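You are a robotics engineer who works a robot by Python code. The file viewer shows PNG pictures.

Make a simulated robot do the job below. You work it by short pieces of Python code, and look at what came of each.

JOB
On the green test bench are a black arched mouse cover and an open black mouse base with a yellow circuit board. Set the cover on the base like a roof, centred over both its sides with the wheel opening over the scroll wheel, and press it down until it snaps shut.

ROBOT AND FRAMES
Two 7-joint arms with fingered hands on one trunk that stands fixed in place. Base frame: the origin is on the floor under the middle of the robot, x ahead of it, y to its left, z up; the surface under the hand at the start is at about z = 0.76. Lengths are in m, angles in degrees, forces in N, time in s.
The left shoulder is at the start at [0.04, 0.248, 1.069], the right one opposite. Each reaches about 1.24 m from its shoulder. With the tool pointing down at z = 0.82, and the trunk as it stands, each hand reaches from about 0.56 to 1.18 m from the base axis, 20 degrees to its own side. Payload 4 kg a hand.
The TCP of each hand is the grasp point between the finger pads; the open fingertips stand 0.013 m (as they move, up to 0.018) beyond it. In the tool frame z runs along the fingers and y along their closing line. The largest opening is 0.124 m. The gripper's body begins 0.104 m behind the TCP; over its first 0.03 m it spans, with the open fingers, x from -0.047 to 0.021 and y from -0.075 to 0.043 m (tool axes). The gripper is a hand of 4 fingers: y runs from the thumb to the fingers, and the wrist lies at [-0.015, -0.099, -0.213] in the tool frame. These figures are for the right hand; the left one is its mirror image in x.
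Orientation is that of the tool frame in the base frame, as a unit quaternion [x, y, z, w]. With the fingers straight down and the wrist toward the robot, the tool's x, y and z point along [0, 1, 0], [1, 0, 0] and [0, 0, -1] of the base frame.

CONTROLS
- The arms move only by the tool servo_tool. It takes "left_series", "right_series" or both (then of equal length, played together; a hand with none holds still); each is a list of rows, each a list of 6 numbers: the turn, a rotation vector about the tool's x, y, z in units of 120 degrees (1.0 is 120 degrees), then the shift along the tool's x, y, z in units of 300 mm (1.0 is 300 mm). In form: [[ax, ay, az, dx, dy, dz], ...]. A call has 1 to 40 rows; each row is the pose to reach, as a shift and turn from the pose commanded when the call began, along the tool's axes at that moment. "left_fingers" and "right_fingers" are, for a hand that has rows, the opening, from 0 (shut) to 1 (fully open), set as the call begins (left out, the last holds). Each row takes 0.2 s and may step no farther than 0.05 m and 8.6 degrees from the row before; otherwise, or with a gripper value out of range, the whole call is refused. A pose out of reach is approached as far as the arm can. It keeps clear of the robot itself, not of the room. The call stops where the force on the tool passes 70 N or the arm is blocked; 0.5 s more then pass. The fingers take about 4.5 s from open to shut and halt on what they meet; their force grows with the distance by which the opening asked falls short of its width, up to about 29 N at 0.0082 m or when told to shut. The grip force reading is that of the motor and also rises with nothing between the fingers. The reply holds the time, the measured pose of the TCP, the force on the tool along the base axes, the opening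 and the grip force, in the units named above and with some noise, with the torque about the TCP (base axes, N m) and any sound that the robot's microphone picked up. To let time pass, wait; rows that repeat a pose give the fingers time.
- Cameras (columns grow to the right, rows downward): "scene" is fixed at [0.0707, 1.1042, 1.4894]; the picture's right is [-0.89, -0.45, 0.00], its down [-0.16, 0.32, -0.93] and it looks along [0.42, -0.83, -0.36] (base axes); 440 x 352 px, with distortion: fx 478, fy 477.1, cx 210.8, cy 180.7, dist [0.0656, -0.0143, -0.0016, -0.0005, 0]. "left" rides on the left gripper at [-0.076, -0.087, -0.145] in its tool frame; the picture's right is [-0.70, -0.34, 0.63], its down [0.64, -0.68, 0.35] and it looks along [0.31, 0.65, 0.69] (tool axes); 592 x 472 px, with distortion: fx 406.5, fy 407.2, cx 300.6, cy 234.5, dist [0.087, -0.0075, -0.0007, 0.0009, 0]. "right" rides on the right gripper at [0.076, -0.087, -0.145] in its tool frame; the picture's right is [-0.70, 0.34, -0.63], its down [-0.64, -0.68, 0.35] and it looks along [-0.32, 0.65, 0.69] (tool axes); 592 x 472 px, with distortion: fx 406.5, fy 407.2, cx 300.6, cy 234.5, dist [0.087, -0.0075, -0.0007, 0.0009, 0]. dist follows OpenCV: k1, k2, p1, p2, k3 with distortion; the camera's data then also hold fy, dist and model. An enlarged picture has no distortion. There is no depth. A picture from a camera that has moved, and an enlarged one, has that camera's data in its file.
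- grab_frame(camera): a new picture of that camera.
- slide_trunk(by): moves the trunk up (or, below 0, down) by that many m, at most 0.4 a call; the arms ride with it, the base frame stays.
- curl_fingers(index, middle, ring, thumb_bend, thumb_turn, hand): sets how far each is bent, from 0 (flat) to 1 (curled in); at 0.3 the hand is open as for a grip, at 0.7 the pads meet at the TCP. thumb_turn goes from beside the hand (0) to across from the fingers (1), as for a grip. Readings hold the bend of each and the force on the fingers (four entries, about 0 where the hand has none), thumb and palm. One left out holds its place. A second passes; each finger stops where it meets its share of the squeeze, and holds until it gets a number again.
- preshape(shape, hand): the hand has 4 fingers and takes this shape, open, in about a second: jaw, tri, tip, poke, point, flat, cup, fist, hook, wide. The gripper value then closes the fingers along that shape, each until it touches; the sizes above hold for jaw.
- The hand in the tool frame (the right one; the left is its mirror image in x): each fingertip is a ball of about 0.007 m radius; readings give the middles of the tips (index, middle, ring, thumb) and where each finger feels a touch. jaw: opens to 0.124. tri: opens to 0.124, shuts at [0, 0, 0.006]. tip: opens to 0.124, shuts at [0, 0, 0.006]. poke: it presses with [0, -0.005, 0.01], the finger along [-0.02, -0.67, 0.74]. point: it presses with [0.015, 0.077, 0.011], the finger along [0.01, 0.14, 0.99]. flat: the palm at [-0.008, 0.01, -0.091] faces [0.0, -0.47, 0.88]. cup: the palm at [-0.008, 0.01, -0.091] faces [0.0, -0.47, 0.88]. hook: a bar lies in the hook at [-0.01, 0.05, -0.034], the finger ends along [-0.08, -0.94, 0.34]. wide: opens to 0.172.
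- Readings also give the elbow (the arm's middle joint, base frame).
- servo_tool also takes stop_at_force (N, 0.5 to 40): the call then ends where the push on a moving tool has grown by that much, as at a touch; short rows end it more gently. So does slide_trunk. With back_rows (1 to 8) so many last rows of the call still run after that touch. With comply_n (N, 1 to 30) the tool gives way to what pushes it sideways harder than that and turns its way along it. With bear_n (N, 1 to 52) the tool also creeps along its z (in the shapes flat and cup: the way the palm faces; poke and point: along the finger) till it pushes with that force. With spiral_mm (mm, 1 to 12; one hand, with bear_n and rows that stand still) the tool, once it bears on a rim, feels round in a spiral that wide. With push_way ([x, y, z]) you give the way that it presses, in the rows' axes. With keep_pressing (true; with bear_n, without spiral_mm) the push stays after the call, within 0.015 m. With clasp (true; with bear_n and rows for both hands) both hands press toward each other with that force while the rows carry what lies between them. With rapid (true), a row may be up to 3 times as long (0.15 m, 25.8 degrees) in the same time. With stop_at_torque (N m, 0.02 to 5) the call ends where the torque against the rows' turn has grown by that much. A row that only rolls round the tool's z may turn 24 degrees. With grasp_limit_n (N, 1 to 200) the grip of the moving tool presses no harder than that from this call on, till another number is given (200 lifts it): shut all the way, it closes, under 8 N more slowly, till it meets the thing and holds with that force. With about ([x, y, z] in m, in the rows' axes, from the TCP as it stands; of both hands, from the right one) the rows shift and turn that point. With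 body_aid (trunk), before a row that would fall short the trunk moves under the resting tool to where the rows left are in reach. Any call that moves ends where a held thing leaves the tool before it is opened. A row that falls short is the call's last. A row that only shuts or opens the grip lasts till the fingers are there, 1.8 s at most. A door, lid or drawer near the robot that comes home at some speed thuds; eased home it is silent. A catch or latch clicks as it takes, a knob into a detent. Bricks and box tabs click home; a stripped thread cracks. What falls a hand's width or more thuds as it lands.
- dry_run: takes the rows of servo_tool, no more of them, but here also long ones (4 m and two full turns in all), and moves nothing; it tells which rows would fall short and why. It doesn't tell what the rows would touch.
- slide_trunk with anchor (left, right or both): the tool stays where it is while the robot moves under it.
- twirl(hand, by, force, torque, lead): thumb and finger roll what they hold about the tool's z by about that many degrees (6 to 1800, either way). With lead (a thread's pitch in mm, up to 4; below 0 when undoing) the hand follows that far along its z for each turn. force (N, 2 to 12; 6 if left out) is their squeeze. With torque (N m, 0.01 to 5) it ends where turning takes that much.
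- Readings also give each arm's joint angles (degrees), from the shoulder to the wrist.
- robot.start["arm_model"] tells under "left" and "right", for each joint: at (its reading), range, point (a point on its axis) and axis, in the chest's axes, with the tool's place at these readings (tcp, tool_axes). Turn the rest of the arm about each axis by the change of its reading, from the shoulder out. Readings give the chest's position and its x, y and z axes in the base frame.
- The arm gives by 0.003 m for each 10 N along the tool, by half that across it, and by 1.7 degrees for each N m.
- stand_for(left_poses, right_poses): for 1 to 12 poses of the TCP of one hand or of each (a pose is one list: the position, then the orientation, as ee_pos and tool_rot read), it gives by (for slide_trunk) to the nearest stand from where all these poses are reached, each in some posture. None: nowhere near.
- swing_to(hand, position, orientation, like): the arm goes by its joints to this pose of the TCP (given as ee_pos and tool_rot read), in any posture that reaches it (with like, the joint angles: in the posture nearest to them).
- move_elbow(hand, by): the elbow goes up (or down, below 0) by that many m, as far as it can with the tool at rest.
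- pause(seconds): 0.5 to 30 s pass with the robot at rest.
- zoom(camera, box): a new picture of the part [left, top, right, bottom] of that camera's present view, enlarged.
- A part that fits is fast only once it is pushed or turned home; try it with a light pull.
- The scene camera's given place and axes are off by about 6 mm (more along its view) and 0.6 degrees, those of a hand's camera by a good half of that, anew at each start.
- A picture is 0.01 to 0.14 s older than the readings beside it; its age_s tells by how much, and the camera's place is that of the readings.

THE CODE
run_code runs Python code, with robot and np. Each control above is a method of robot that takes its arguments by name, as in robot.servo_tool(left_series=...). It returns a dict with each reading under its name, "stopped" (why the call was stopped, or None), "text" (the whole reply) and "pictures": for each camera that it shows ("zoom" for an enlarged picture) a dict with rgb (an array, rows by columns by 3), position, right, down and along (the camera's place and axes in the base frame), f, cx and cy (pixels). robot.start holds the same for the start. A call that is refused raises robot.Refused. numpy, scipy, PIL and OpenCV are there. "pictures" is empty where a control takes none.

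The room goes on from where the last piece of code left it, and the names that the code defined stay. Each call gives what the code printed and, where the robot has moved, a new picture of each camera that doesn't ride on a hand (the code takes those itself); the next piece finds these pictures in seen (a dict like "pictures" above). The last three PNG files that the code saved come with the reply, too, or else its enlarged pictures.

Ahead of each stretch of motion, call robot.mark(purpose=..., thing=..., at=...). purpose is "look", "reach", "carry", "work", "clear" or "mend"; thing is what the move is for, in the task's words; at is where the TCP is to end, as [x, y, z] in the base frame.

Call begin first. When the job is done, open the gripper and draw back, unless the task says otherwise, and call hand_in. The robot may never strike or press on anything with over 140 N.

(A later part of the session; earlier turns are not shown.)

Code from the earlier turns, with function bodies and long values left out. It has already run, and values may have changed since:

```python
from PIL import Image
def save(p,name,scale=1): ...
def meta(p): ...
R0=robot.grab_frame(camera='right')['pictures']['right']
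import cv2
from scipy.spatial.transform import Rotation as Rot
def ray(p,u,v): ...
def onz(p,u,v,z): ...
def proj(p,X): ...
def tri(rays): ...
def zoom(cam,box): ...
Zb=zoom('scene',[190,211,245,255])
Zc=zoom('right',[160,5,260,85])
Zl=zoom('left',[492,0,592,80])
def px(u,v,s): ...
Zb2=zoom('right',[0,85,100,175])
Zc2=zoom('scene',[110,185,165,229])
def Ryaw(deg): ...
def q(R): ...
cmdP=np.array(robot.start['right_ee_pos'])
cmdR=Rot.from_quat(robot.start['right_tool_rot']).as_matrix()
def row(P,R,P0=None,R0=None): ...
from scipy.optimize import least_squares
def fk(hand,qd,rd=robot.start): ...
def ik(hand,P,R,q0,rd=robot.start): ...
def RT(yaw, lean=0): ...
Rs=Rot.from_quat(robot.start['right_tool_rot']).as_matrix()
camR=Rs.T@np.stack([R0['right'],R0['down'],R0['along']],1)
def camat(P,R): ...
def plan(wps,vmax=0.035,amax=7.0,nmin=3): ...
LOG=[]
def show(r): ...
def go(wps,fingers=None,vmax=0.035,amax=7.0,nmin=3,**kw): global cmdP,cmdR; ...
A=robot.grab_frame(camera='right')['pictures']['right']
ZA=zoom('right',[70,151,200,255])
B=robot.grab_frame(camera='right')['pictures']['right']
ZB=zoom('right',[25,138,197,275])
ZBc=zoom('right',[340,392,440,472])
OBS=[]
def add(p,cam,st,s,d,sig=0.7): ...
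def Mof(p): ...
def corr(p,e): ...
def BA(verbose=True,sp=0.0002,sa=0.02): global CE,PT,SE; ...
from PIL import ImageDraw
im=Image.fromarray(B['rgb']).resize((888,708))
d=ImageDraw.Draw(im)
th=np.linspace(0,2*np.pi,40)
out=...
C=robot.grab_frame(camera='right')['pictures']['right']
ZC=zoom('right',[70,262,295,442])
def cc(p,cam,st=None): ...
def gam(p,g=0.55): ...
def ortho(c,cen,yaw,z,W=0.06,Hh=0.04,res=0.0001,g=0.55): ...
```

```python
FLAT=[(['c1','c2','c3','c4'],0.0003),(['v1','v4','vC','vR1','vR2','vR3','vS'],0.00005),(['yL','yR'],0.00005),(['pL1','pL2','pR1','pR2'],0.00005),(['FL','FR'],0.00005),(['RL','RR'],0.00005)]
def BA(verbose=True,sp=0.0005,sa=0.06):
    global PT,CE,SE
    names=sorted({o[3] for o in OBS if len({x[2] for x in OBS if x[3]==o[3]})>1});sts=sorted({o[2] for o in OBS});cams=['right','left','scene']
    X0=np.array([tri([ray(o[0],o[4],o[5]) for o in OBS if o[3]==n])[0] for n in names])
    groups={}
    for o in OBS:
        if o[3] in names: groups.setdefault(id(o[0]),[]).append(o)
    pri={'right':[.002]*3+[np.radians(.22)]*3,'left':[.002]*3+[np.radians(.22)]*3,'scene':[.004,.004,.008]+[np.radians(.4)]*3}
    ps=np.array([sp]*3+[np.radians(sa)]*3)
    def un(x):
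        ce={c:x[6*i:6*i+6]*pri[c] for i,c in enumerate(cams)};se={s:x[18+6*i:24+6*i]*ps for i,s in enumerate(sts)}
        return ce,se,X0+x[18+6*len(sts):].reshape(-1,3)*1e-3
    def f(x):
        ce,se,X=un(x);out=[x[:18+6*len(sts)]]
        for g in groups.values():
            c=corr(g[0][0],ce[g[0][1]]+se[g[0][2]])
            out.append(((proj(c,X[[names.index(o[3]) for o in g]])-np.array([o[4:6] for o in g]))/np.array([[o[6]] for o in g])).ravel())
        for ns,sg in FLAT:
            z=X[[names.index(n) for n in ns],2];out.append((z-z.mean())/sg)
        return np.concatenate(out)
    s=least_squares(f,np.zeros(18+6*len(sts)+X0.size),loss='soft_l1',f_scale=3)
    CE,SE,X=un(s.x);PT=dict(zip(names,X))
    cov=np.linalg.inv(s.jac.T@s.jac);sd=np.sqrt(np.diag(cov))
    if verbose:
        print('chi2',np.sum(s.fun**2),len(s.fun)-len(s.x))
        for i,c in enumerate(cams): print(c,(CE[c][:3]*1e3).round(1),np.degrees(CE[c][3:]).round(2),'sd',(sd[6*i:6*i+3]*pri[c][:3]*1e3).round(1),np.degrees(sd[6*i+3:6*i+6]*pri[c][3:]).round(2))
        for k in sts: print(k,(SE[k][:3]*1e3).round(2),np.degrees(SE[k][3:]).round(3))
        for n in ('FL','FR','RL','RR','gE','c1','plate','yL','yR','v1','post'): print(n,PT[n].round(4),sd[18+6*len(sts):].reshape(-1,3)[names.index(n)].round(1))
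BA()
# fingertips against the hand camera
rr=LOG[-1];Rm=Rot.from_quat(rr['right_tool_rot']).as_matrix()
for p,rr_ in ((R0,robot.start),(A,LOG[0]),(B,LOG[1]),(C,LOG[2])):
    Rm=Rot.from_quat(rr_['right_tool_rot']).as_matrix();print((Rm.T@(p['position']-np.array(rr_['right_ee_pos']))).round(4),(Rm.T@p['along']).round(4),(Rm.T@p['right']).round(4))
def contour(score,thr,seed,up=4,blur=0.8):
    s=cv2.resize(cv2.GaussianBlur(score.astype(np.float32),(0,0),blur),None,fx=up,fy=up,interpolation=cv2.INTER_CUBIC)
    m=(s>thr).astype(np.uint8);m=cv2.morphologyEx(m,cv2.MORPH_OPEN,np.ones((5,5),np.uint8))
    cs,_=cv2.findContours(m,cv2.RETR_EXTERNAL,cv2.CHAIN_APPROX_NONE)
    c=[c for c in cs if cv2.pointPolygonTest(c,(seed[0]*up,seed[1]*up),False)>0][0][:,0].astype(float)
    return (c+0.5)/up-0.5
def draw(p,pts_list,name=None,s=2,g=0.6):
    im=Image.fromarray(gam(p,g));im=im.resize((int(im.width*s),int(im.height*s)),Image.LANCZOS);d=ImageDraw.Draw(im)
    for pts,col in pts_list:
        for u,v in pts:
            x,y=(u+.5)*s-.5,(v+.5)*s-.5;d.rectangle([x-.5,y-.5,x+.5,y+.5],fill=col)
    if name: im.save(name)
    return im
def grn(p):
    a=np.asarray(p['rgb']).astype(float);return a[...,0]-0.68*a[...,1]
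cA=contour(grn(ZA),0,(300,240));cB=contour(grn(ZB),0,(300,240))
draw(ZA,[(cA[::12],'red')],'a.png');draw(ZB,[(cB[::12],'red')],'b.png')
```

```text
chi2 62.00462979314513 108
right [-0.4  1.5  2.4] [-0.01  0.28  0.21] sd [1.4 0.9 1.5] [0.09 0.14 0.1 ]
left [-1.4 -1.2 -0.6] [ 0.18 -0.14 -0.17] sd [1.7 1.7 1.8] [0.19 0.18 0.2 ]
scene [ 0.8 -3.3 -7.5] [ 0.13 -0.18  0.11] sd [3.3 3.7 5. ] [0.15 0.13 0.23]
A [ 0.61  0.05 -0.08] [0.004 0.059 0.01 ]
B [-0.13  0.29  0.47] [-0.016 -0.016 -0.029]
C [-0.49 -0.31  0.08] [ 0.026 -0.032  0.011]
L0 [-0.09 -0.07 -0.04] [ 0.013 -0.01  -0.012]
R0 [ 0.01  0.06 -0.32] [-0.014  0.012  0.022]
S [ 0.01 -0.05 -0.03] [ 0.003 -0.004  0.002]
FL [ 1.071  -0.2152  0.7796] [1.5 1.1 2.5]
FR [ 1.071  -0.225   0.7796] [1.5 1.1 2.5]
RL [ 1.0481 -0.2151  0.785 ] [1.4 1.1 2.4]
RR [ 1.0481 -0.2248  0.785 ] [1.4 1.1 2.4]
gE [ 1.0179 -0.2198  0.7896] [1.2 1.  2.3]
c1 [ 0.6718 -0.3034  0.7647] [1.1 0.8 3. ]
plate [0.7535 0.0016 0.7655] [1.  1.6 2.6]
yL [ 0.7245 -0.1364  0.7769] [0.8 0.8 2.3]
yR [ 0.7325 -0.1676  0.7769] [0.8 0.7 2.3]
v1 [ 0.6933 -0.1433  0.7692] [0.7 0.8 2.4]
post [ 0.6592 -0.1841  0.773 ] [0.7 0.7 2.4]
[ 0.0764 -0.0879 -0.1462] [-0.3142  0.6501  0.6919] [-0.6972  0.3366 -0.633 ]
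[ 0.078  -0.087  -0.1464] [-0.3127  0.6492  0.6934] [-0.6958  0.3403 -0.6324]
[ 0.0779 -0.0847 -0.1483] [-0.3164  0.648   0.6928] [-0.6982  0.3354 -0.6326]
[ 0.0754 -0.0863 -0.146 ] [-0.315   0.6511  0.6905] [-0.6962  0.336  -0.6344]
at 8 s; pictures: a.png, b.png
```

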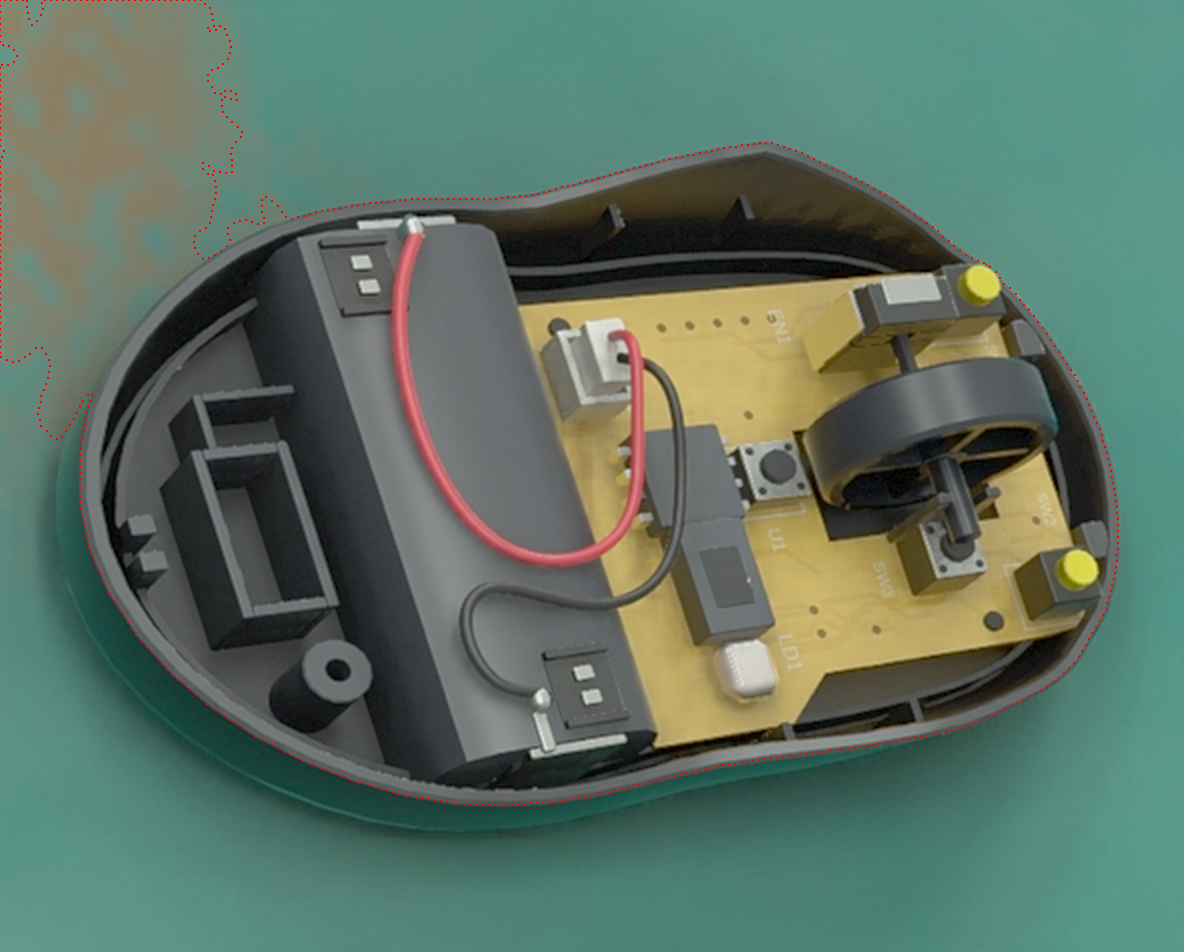

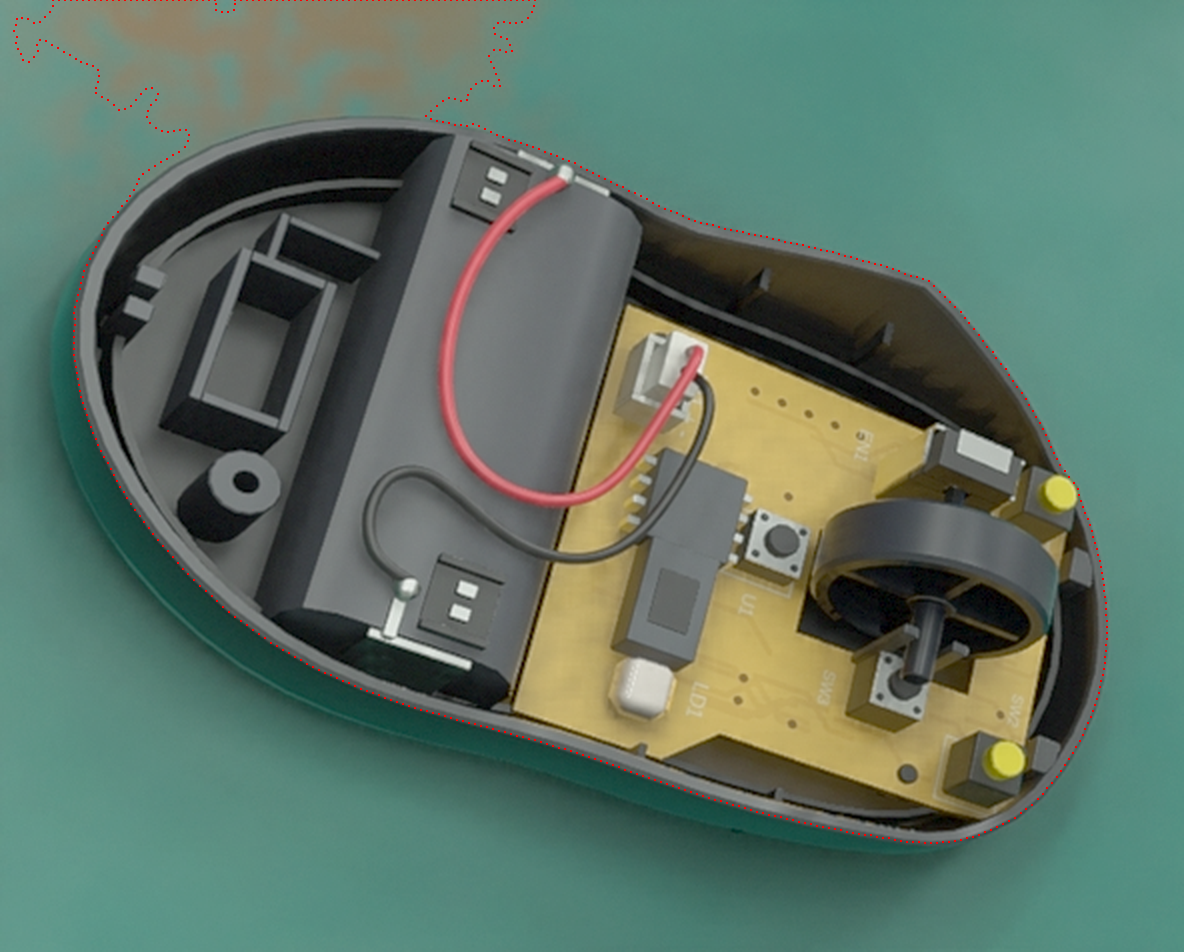

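```python
camT0=np.array([0.076,-0.087,-0.145])
cm=[(np.array(robot.start['right_ee_pos']),Rs),(np.array((0.66,-0.30,0.96)),RT(50,3)),(np.array((0.745,-0.245,0.905)),RT(80,7)),(np.array((1.016,-0.219,0.865)),RT(90,9))]
for p,(P,R) in zip((R0,A,B,C),cm):
    print(((p['position']-R@camT0-P)*1e3).round(1),(R.T@p['along']).round(4),(R.T@p['right']).round(4))
from scipy.interpolate import CubicSpline
from scipy.spatial import cKDTree
def excl(c,boxes,s=2):
    k=np.ones(len(c),bool);cs=(c+.5)*s-.5
    for l,t,r_,b in boxes: k&=~((cs[:,0]>=l)&(cs[:,0]<=r_)&(cs[:,1]>=t)&(cs[:,1]<=b))
    return c[k]
eA=excl(contour(grn(ZA),-4,(300,240)),[(-5,-5,310,450),(930,240,1015,315)])[::14]
eB=excl(contour(grn(ZB),-4,(300,240)),[(-5,-5,560,150),(-5,-5,220,215),(1045,465,1090,520)])[::14]
eA=np.vstack([eA,[px(*p,2) for p in [(117,349),(160,295),(215,251),(270,223)]]])
eB=np.vstack([eB,[px(*p,2) for p in [(150,182),(205,149),(270,126),(340,117),(410,119)]]])
TH=np.linspace(0,np.pi,13)
XZ=np.array([-0.052,-0.03,-0.012,-0.003,0.005,0.013,0.0205,0.028,0.035,0.042,0.052])
def rim(rr,zz,n=720):
    t=np.linspace(-np.pi,np.pi,n,endpoint=False);r_=CubicSpline(TH,rr,bc_type='clamped')(abs(t))
    x=0.051*r_*np.cos(t);y=0.030*r_*np.sin(t)
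    return np.c_[x,y,np.interp(x,XZ,zz)]
def Rz(a): return Rot.from_euler('z',a,degrees=True).as_matrix()
def cdist(uv,e):
    _,i=cKDTree(uv).query(e);t=uv[(i+1)%len(uv)]-uv[i-1];t/=np.linalg.norm(t,axis=1)[:,None]
    d=e-uv[i];return d[:,0]*t[:,1]-d[:,1]*t[:,0]
eS=np.array([px(*p,2) for p in [(377,240),(330,256),(430,261),(470,276),(620,304),(655,323),(684,365),(660,398),(600,417),(530,422),(460,413),(400,398),(350,384),(270,380),(230,387),(197,375),(184,348),(200,317),(230,298)]])
eR=np.array([px(*p,1.5) for p in [(5,123),(60,152),(115,190),(165,235),(195,280),(217,350),(207,420),(180,468),(130,527),(85,580)]])
def fit_rim():
    global BP,RRr,RZ
    views=[(cc(ZA,'right','A'),eA,1),(cc(ZB,'right','B'),eB,1),(cc(Zb,'scene','S'),eS,1),(cc(Zb2,'right','R0'),eR,1)]
    def f(x):
        P=rim(x[3:16],x[16:]*1e-3+0.775)@Rz(x[2]).T+[x[0]*1e-3+0.688,x[1]*1e-3-0.162,0]
        return np.concatenate([cdist(proj(c,P),e)*w for c,e,w in views]+[[(x[3]-x[15])*1000]])
    x0=np.r_[0,0,14.3,[1,1.03,1.08,1.1,1.05,1,.96,1,1.03,1.03,1.02,1,1],[-1,-1,-1,-1,1,3,6,2,-2,-4,-4]]
    s=least_squares(f,x0,loss='soft_l1',diff_step=None,x_scale=np.r_[1,1,1,[.02]*13,[1]*11]);x=s.x
    BP=np.array([x[0]*1e-3+0.688,x[1]*1e-3-0.162,x[2]]);RRr=x[3:16];RZ=x[16:]*1e-3+0.775
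    print('rms',np.sqrt(np.mean(s.fun**2)),BP,RRr.round(3),RZ.round(4))
fit_rim()
Rl=rim(RRr,RZ);print((Rl[360::15]*1e3).round(1))
Pw=Rl@Rz(BP[2]).T+[BP[0],BP[1],0]
draw(ZB,[(proj(cc(ZB,'right','B'),Pw[::3]),'red')],'a.png');draw(Zb,[(proj(cc(Zb,'scene','S'),Pw[::3]),'red')],'b.png',3)
Zl2=zoom('left',[492,0,592,80]);Zc3=zoom('scene',[110,180,165,224]);print(meta(Zl2))
def blu(p):
    a=np.asarray(p['rgb']).astype(float);return (a[...,2]-a[...,0])/(a[...,2]+a[...,0]+10)
im=np.vstack([np.hstack([blu(ZC)[:470],blu(Zc)[:470]]),np.hstack([blu(Zl)[:470],blu(ZBc)[:470]])]);Image.fromarray(np.clip(im*400+30,0,255).astype(np.uint8)).save('c.png')
```

```text
[-0.9  0.4  1.2] [-0.3142  0.6501  0.6919] [-0.6972  0.3366 -0.633 ]
[-2.2  2.9  4.1] [-0.3157  0.6503  0.6911] [-0.6954  0.3369 -0.6347]
[-3.9  2.1  4.1] [-0.3142  0.6499  0.692 ] [-0.6967  0.3375 -0.6331]
[0.1 1.3 5. ] [-0.3157  0.6511  0.6902] [-0.6955  0.336  -0.6351]
rms 2.899069364233596 [ 0.68974369 -0.16175529 14.25286924] [1.03  1.043 1.085 1.125 1.123 1.09  1.    1.038 1.107 1.092 1.062 1.039
 1.03 ] [0.7734 0.7739 0.7743 0.7748 0.7771 0.7792 0.7804 0.7773 0.7745 0.7713
 0.7707]
[[ 52.5   0.  770.7]
 [ 52.2   4.  770.7]
 [ 51.4   8.1 770.7]
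 [ 50.   12.2 770.8]
 [ 47.9  16.3 770.9]
 [ 44.9  20.3 771.1]
 [ 40.6  23.9 771.9]
 [ 35.   26.8 774.5]
 [ 28.6  29.2 777. ]
 [ 21.8  30.9 779.9]
 [ 14.4  31.6 779.4]
 [  6.9  30.9 777.6]
 [  0.   30.  775.7]
 [ -6.7  29.9 774.6]
 [-13.7  30.1 774.3]
 [-21.1  29.9 774.1]
 [-28.2  28.8 774. ]
 [-34.4  26.4 773.8]
 [-39.4  23.2 773.7]
 [-43.5  19.7 773.6]
 [-46.9  15.9 773.5]
 [-49.4  12.  773.4]
 [-51.2   8.1 773.4]
 [-52.2   4.  773.4]]
{'position': array([ 0.7099, -0.0136,  1.1796]), 'right': array([-0.3391, -0.6952, -0.6338]), 'down': array([-0.6822,  0.6456, -0.3432]), 'along': array([ 0.6477,  0.316 , -0.6932]), 'f': 2495.8, 'cx': -1117.3, 'cy': 1376.1, 'age_s': 0.041}
at 8 s; pictures: a.png, b.png, c.png
```

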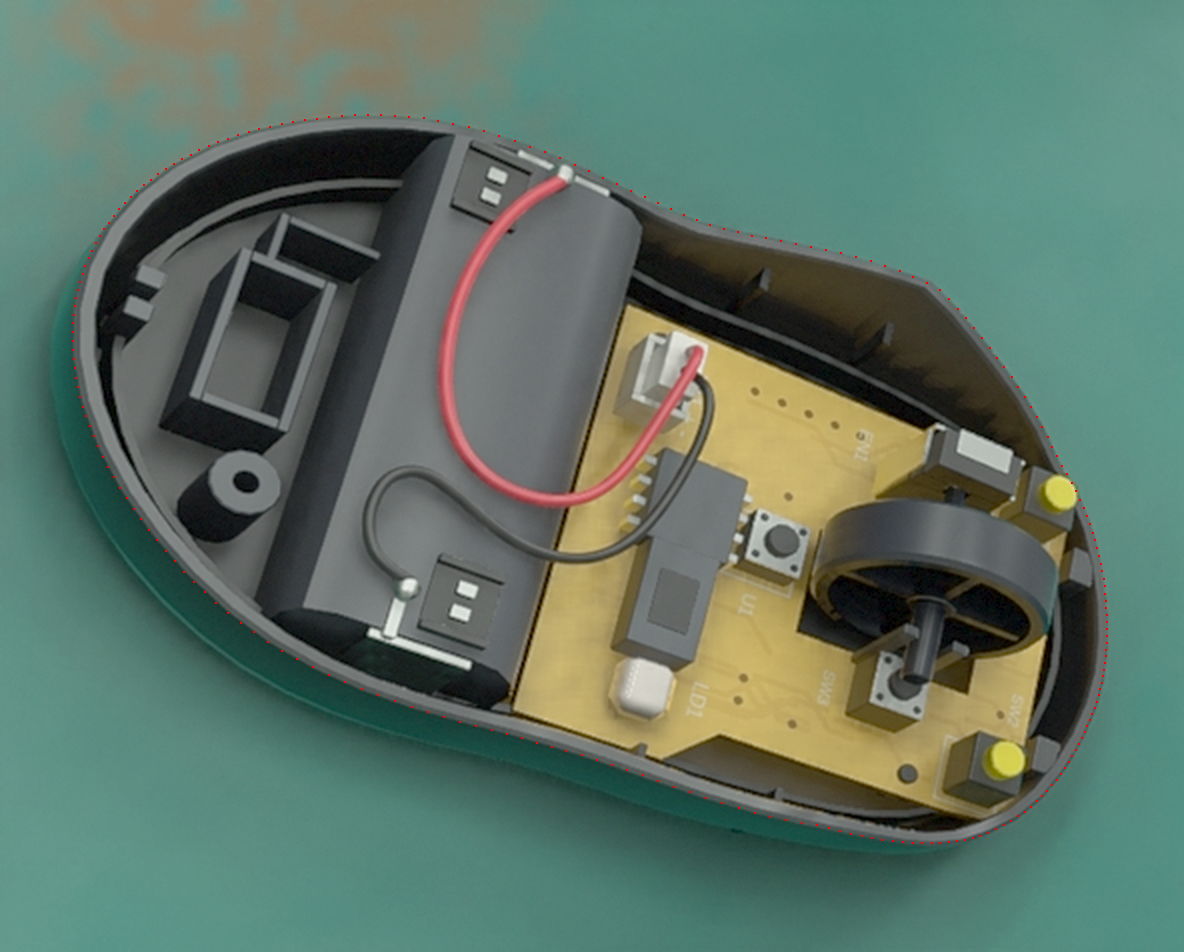

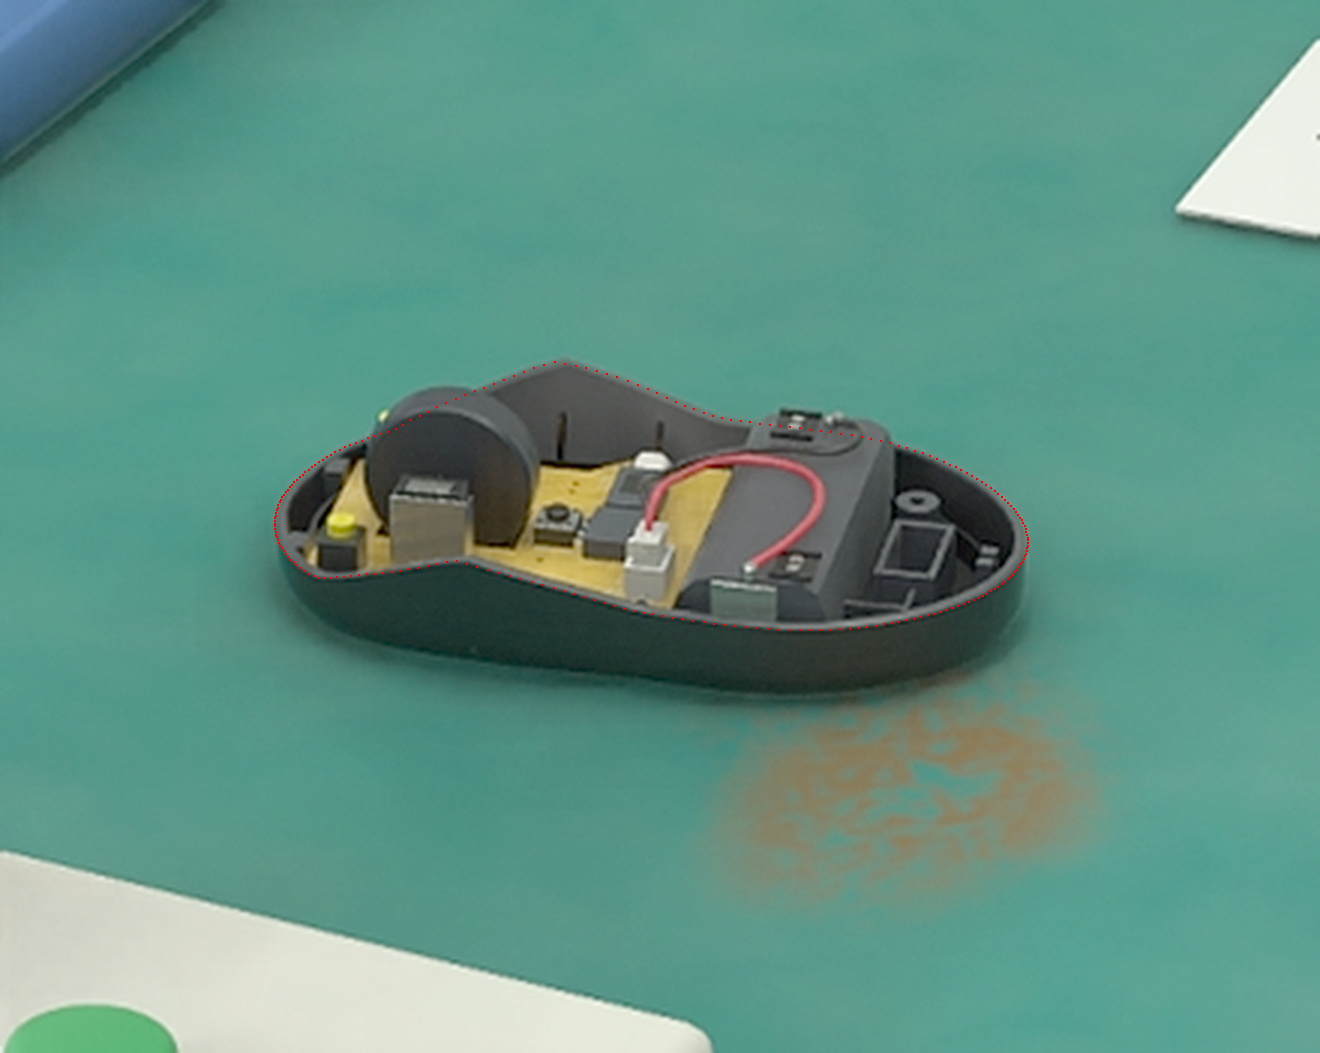

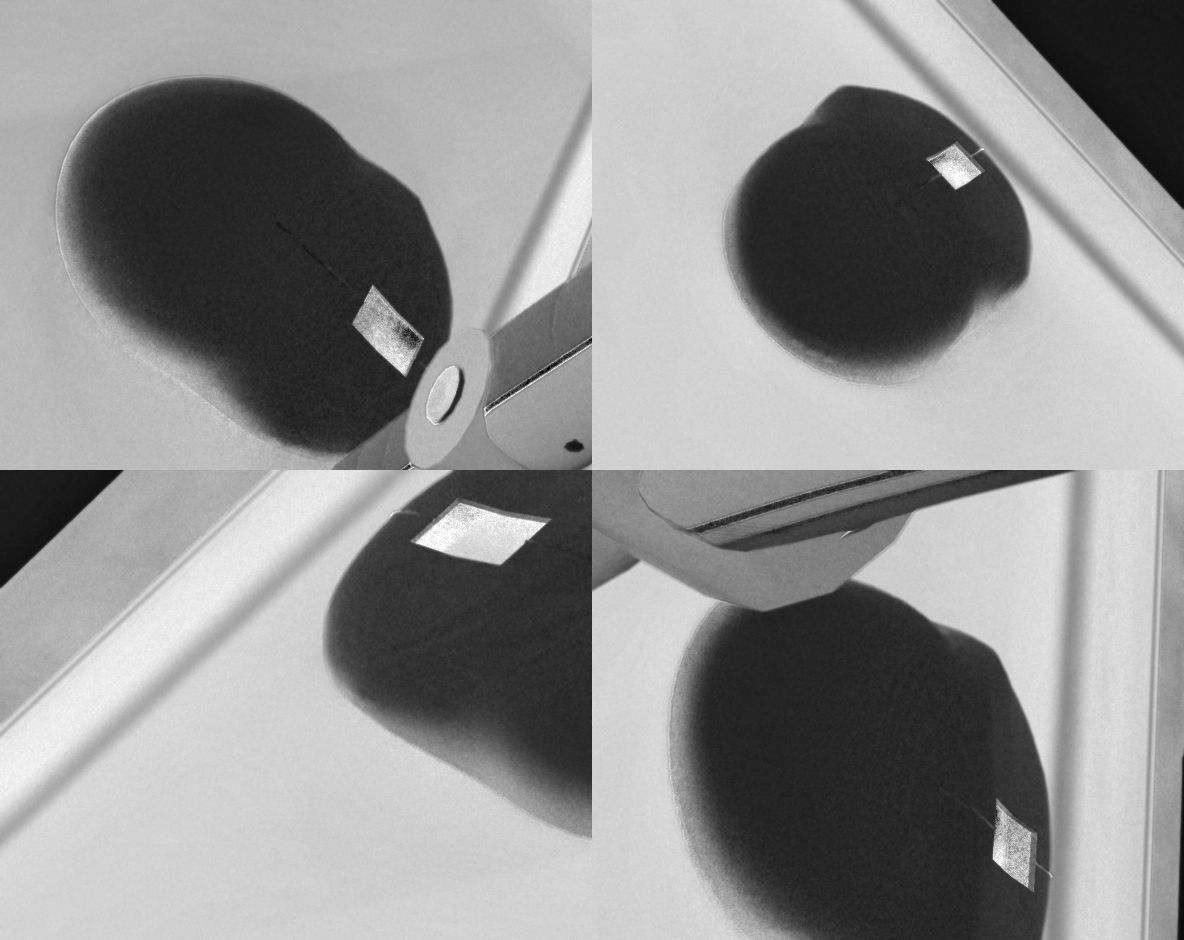

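```python
from scipy.ndimage import map_coordinates,gaussian_filter
def edges(p,poly,s,inside,step=8,rng=2.5,refine=True):
    P=np.array([px(u,v,s) for u,v in poly]);L=np.r_[0,np.cumsum(np.linalg.norm(np.diff(P,axis=0),axis=1))]
    f=CubicSpline(L,P);t=np.arange(0,L[-1],step);e=f(t);T=f(t,1);T/=np.linalg.norm(T,axis=1)[:,None]
    n=np.c_[T[:,1],-T[:,0]]
    if np.mean(np.sum(n*(e-np.array(px(*inside,s))),1))<0:n=-n
    if refine:
        a=np.sqrt(np.asarray(p['rgb']).astype(float)+8);a=gaussian_filter(a,(0.7,0.7,0));o=np.arange(-rng,rng+.01,0.1)
        for i in range(len(e)):
            G=0
            for ch in range(3):
                g=0
                for k in (-2,-1,0,1,2):
                    Q=e[i]+k*T[i]+o[:,None]*n[i]
                    g=g+map_coordinates(a[...,ch],(Q+.5*n[i]).T[::-1],order=1,mode='nearest')-map_coordinates(a[...,ch],(Q-.5*n[i]).T[::-1],order=1,mode='nearest')
                G=G+g**2
            e[i]+=n[i]*o[np.argmax(G)]
    return np.c_[e,n]
E={}
E['C']=edges(ZC,[(690,918),(640,915),(580,899),(520,872),(460,834),(400,790),(340,752),(280,717),(220,676),(170,615),(135,545),(115,470),(112,400),(125,325),(160,255),(215,205),(290,168),(370,153),(450,155),(530,172),(600,204),(660,249),(710,298),(770,342),(810,372),(836,396),(850,425),(865,460),(890,535),(903,605),(900,665)],2,(500,500))
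E['R0']=edges(Zc,[(383,128),(430,134),(480,150),(530,177),(575,214),(610,252),(640,303),(657,355),(657,400),(648,430),(610,463),(570,498),(540,525),(500,558),(450,576),(400,575),(340,556),(280,518),(235,467),(205,405),(197,345),(210,290),(245,243),(285,207),(320,182),(350,149),(372,131)],1.5,(430,350))
E['L0']=edges(Zl,[(675,3),(630,35),(575,80),(535,128),(503,180),(488,230),(488,280),(505,322),(540,360),(590,396),(650,432),(710,467),(770,504),(830,536),(880,553)],1.5,(800,250))
E['B']=np.vstack([edges(ZBc,[(182,204),(150,245),(125,310),(114,390),(120,480),(140,560),(175,635),(215,690)],1.5,(400,450)),edges(ZBc,[(400,168),(450,187),(495,213),(530,235),(575,253),(605,278),(630,330),(660,400),(680,470),(688,540),(686,640),(678,700)],1.5,(400,450))])
E['S']=edges(Zc2,[(535,270),(490,268),(450,273),(410,279),(370,287),(335,300),(305,320),(290,345),(287,370),(295,387),(320,388),(345,384),(380,400),(420,419),(470,438),(515,450)],2,(450,350),step=5,rng=1.5)
Rl=rim(RRr,RZ,360);half=Rl[180:];half=np.vstack([half,[[Rl[0,0],0,Rl[0,2]]]])  # front -> rear
Z0r=0.774 # reference height of the local frame in the seated pose
HX=np.array([-1,-.8,-.55,-.3,-.05,.2,.45,.7,.88,1]);LX=half[0,0]
PH=np.linspace(0,np.pi,91)
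def topz(sh,x):
    u=np.clip(x/LX,-1,1);base=np.interp(u,[-1,1],[half[-1,2],half[0,2]])-Z0r
    return base+CubicSpline(HX,sh[:10])(u)*1e-3*np.clip(1-u*u,0,1)**sh[12]
def surf(sh):
    x=half[:,0][:,None];w=abs(half[:,1])[:,None];zr=half[:,2][:,None]-Z0r
    h=topz(sh,x);c=np.cos(PH)[None];s=np.sin(PH)[None]
    y=w*np.sign(c)*abs(c)**sh[10];z=zr+(h-zr)*abs(s)**sh[11]
    return np.stack([x+0*y,y,z],-1)*np.array([sh[13],sh[14],1])
def pj(c,X):
    X=X-c['position'];z=X@c['along'];return np.stack([c['cx']+c['f']*(X@c['right'])/z,c['cy']+c['f']*(X@c['down'])/z],-1)
def support(uv,e,band=1.5,maxd=40):
    idx=np.zeros(len(e),int)
    for i,(u,v,nx,ny) in enumerate(e):
        du=uv[:,0]-u;dv=uv[:,1]-v;dn=du*nx+dv*ny;dt=abs(du*ny-dv*nx)
        sc=dn-np.maximum(dt-band,0)*1.0-1e3*(dn>maxd);idx[i]=np.argmax(sc)
    return idx
def PR(p): return np.array(p[:3])*1e-3,Rot.from_euler('ZYX',p[3:6],degrees=True).as_matrix()
def fit_cover(pose,sh,free_scale=False):
    V=[(cc(ZC,'right','C'),E['C']),(cc(Zc,'right','R0'),E['R0']),(cc(Zl,'left','L0'),E['L0']),(cc(ZBc,'right','B'),E['B']),(cc(Zc2,'scene','S'),E['S'])]
    F=np.array([PT[k] for k in ('FL','FR','RL','RR','gE')])
    x=np.r_[pose,sh]
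    for it in range(10):
        t,R=PR(x);W=surf(x[6:]).reshape(-1,3)@R.T+t;I=[support(pj(c,W),e) for c,e in V]
        def f(x):
            t,R=PR(x);S=surf(x[6:]).reshape(-1,3)
            o=[np.sum((pj(c,S[i]@R.T+t)-e[:,:2])*e[:,2:],1) for (c,e),i in zip(V,I)]
            Fl=(F-t)@R;o.append(np.array([Fl[0,1]+Fl[1,1],Fl[2,1]+Fl[3,1],Fl[4,1]*2])/0.0001)
            o.append((Fl[:,2]+np.array([.1,.1,.1,.1,-.1])*1e-3-topz(x[6:],Fl[:,0]/x[19]))/0.0001)
            o.append([x[5]*30]);o.append((x[19:21]-1)*(10 if free_scale else 1e4));o.append(np.diff(x[6:16],2)*0.3)
            return np.concatenate(o)
        s=least_squares(f,x,loss='soft_l1',x_scale=np.r_[[1]*16,.05,.05,.05,.01,.01]);x=s.x
    print('rms',np.sqrt(np.mean(s.fun**2)).round(2),np.median(abs(s.fun)).round(2),x[:6].round(2),x[6:].round(3));t,R=PR(x);print((((F-t)@R)*1e3).round(1))
    return x[:6],x[6:],V,I
CP,SH,V,I=fit_cover([1030,-220,765,0,-2,0],np.r_[[24]*10,.7,.7,.4,1,1],True)
def sil(c,pose,sh=None):
    t,R=PR(pose) if len(pose)==6 else pose;uv=pj(c,surf(SH if sh is None else sh)@R.T+t);h,w=c['rgb'].shape[:2];m=np.zeros((h*3,w*3),np.uint8);U=np.round(((uv+.5)*3-.5)*16).astype(np.int32)
    for i in range(0,U.shape[0]-2,2):
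        for j in range(0,U.shape[1]-2,2): cv2.fillConvexPoly(m,np.array([U[i,j],U[i+2,j],U[i+2,j+2],U[i,j+2]]),1,shift=4)
    cs,_=cv2.findContours(m,cv2.RETR_EXTERNAL,cv2.CHAIN_APPROX_NONE);return (np.vstack(cs)[::9,0]+.5)/3-.5
draw(ZC,[(sil(V[0][0],CP),'red'),(E['C'][:,:2],'yellow')],'a.png');draw(Zc,[(sil(V[1][0],CP),'red'),(E['R0'][:,:2],'yellow')],'b.png');draw(Zc2,[(sil(V[4][0],CP),'red'),(E['S'][:,:2],'yellow')],'c.png',3)
```

```text
code17:31: RuntimeWarning: divide by zero encountered in power
  return base+CubicSpline(HX,sh[:10])(u)*1e-3*np.clip(1-u*u,0,1)**sh[12]
code17:35: RuntimeWarning: overflow encountered in power
  y=w*np.sign(c)*abs(c)**sh[10];z=zr+(h-zr)*abs(s)**sh[11]
code17:35: RuntimeWarning: invalid value encountered in multiply
  y=w*np.sign(c)*abs(c)**sh[10];z=zr+(h-zr)*abs(s)**sh[11]
code17:36: RuntimeWarning: invalid value encountered in multiply
  return np.stack([x+0*y,y,z],-1)*np.array([sh[13],sh[14],1])
rms 1.19 0.56 [ 1.03195e+03 -2.19980e+02  7.68090e+02  1.70000e-01 -2.47000e+00
  7.00000e-02] [16.142 17.103 20.79  24.342 22.529 20.372 17.05  14.46  13.193 10.919
  0.697  0.417  0.108  0.989  0.987]
[[ 39.6   4.7   9.8]
 [ 39.5  -5.1   9.8]
 [ 16.9   4.8  16.2]
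 [ 16.9  -4.9  16.2]
 [-13.1   0.2  22.1]]
at 8 s; pictures: a.png, b.png, c.png
```

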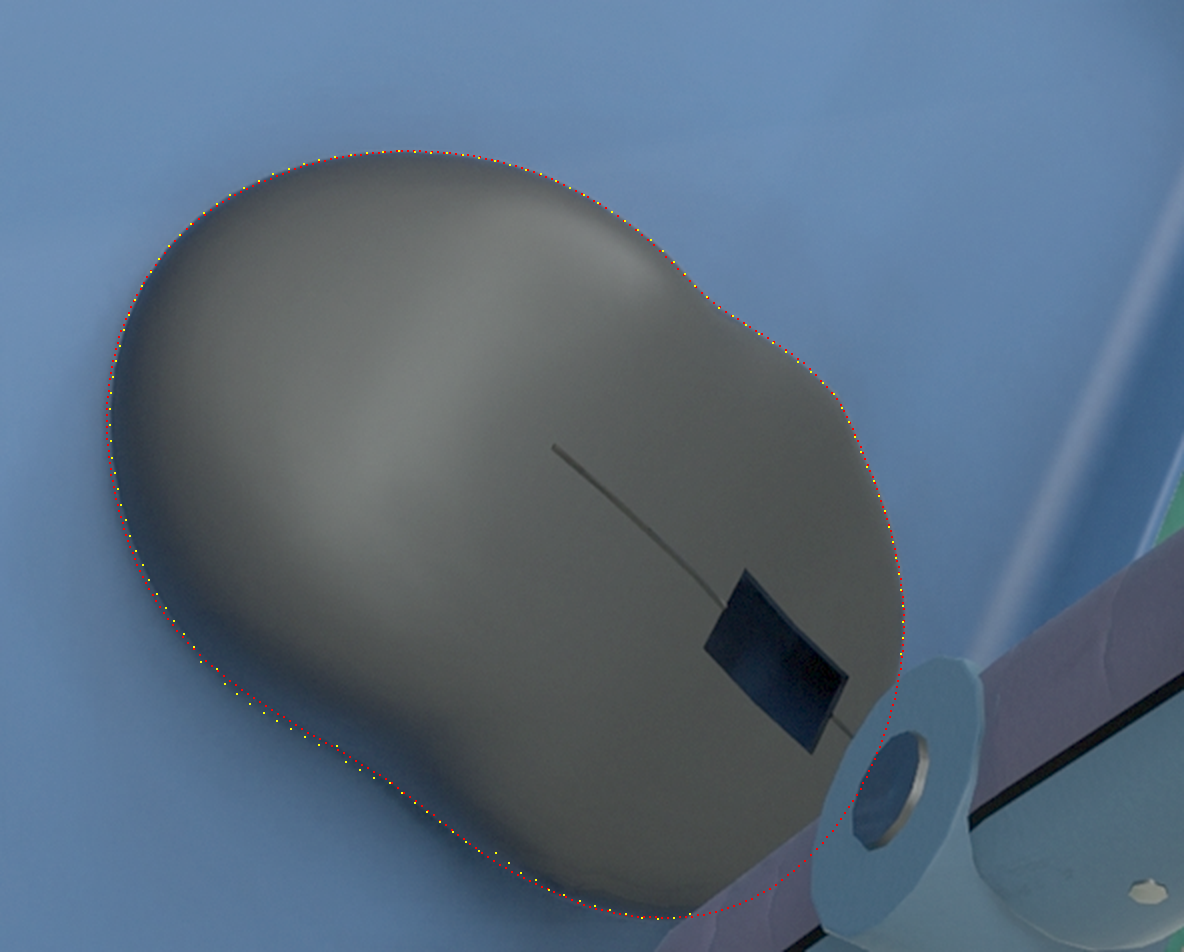

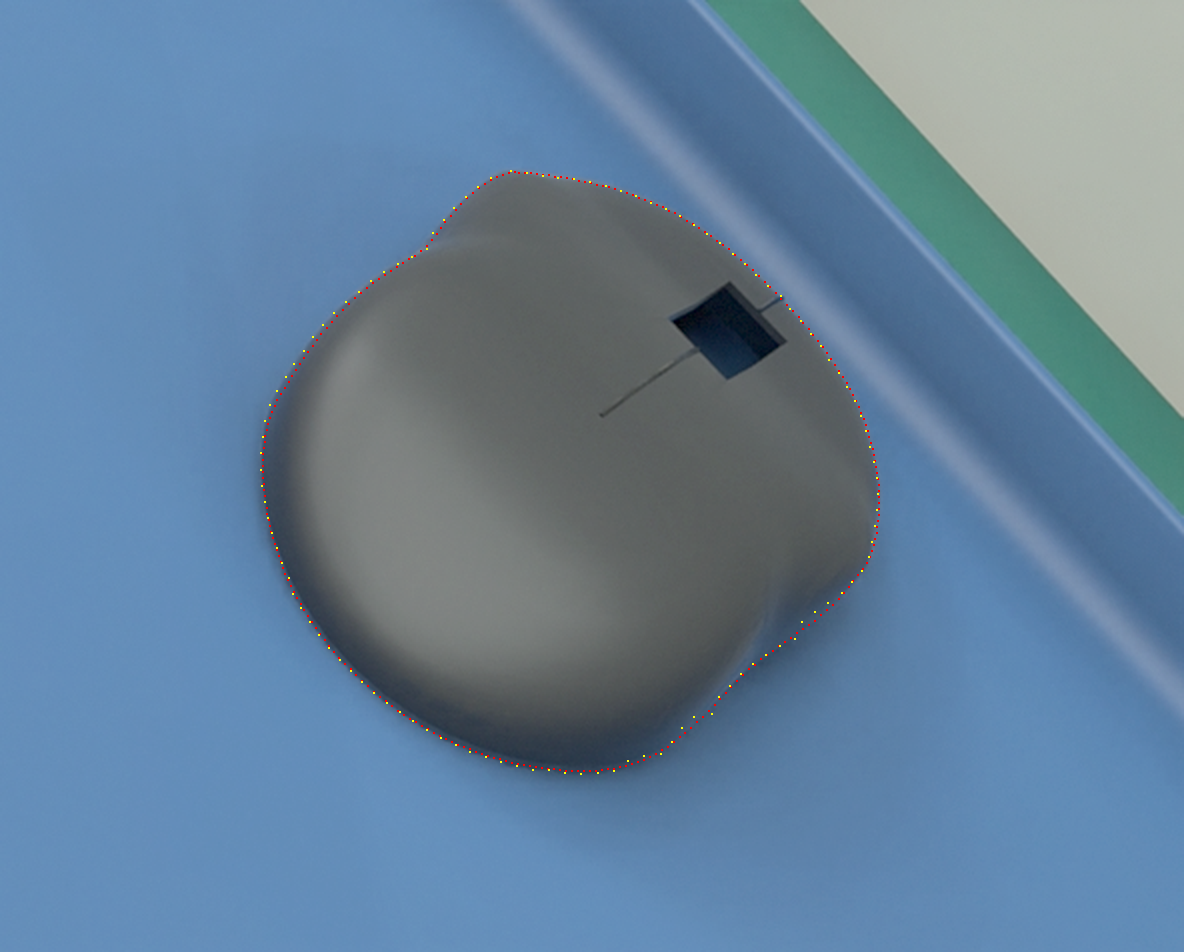

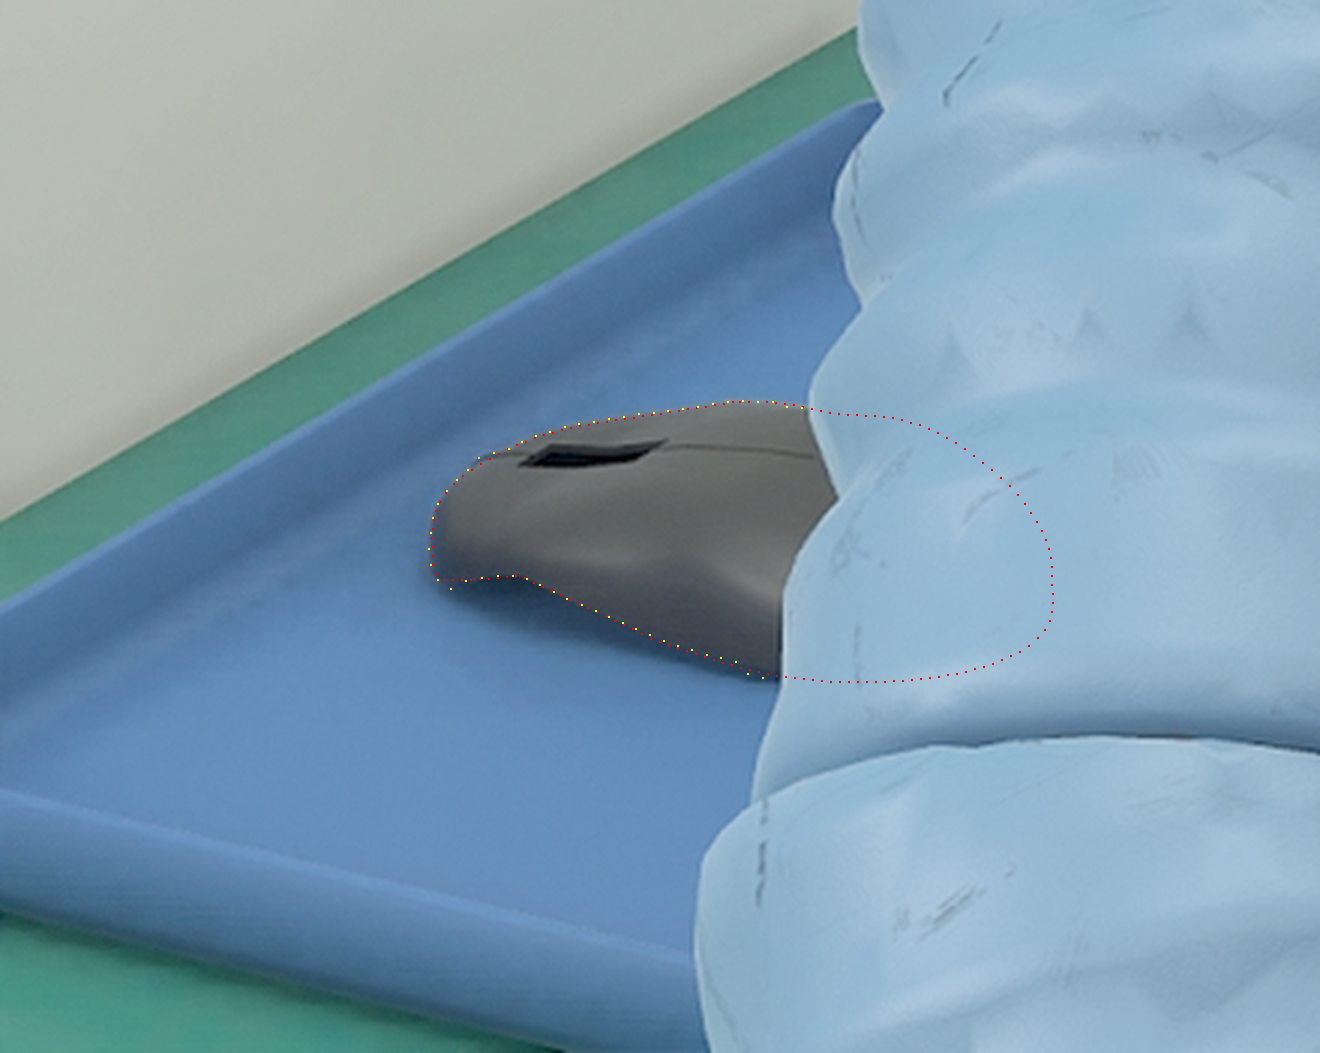

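```python
camR0=Mof(dict(right=[-0.6962,0.3368,-0.634],down=camR[:,1],along=[-0.315,0.6504,0.6913]))
def tcp_cam(p):
    R=Mof(p)@camR0.T;return np.array(p['position'])-R@camT0,R
def look():
    p=robot.grab_frame(camera='right')['pictures']['right'];P,R=tcp_cam(p)
    print('  cam tcp',P.round(4),'err',((P-cmdP)*1e3).round(1),Rot.from_matrix(R@cmdR.T).as_rotvec(degrees=True).round(2));return p
RG=Rot.from_euler('x',-2,degrees=True).as_matrix()@RT(90.2,7)
robot.mark(purpose='reach',thing='mouse cover',at=[1.018,-0.220,0.782])
r=go([((1.018,-0.2208,0.792),RG)],fingers=0.6,vmax=0.02)
r=go([((1.018,-0.2208,0.7778),RG)],vmax=0.005,stop_at_force=4)
D=look();save(D,'a.png',1.5)
ZDs=zoom('scene',[110,180,165,224]);save(ZDs,'b.png',2)
ZDl=zoom('left',[492,0,592,80]);save(ZDl,'c.png',1.5)
```

```text
stopped None
  clock 9.9
  right_ee_pos [1.0179, -0.2192, 0.796]
  right_wrist_force [-0.2, -0.9, 0.7]
  right_ft_torque [-0.02, -0.04, -0.01]
  right_grip_width 0.0741
  right_grasp_force 0.1
  right_finger forces [0.0, 0.1, 0.1, 0.0, 0.1, 0.0]
  right_fingertips [[0.0082, 0.0451, 0.0054], [-0.0087, 0.044, 0.0048], [-0.0248, -0.0104, -0.066], [0.0002, -0.0447, 0.0056]]
  right_joint angles [81.6, 17.6, -43.9, 40.5, 80.8, -87.3, -78.4]
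  right_elbow [0.527, -0.3815, 0.9491]
  err mm [-0.1  1.6  4. ] deg [ 0.16 -0.   -0.08]
  stopped None
  clock 11.2
  right_ee_pos [1.0189, -0.2198, 0.7812]
  right_wrist_force [-0.3, -0.2, 0.5]
  right_ft_torque [-0.01, 0.02, -0.01]
  right_grip_width 0.0742
  right_grasp_force 0.1
  right_finger forces [0.0, 0.1, 0.0, 0.1, 0.1, 0.0]
  right_fingertips [[0.0082, 0.0451, 0.0054], [-0.0087, 0.044, 0.0048], [-0.0248, -0.0104, -0.066], [0.0002, -0.0447, 0.0056]]
  right_joint angles [80.8, 17.5, -43.8, 40.2, 80.5, -86.6, -79.0]
  right_elbow [0.5284, -0.3802, 0.9426]
  err mm [0.9 1.  3.4] deg [ 0.04  0.11 -0.09]
  cam tcp [ 1.0166 -0.2191  0.7832] err [-1.4  1.7  5.4] [ 0.1   0.03 -0.1 ]
at 11 s; pictures: scene, a.png, b.png, c.png
```

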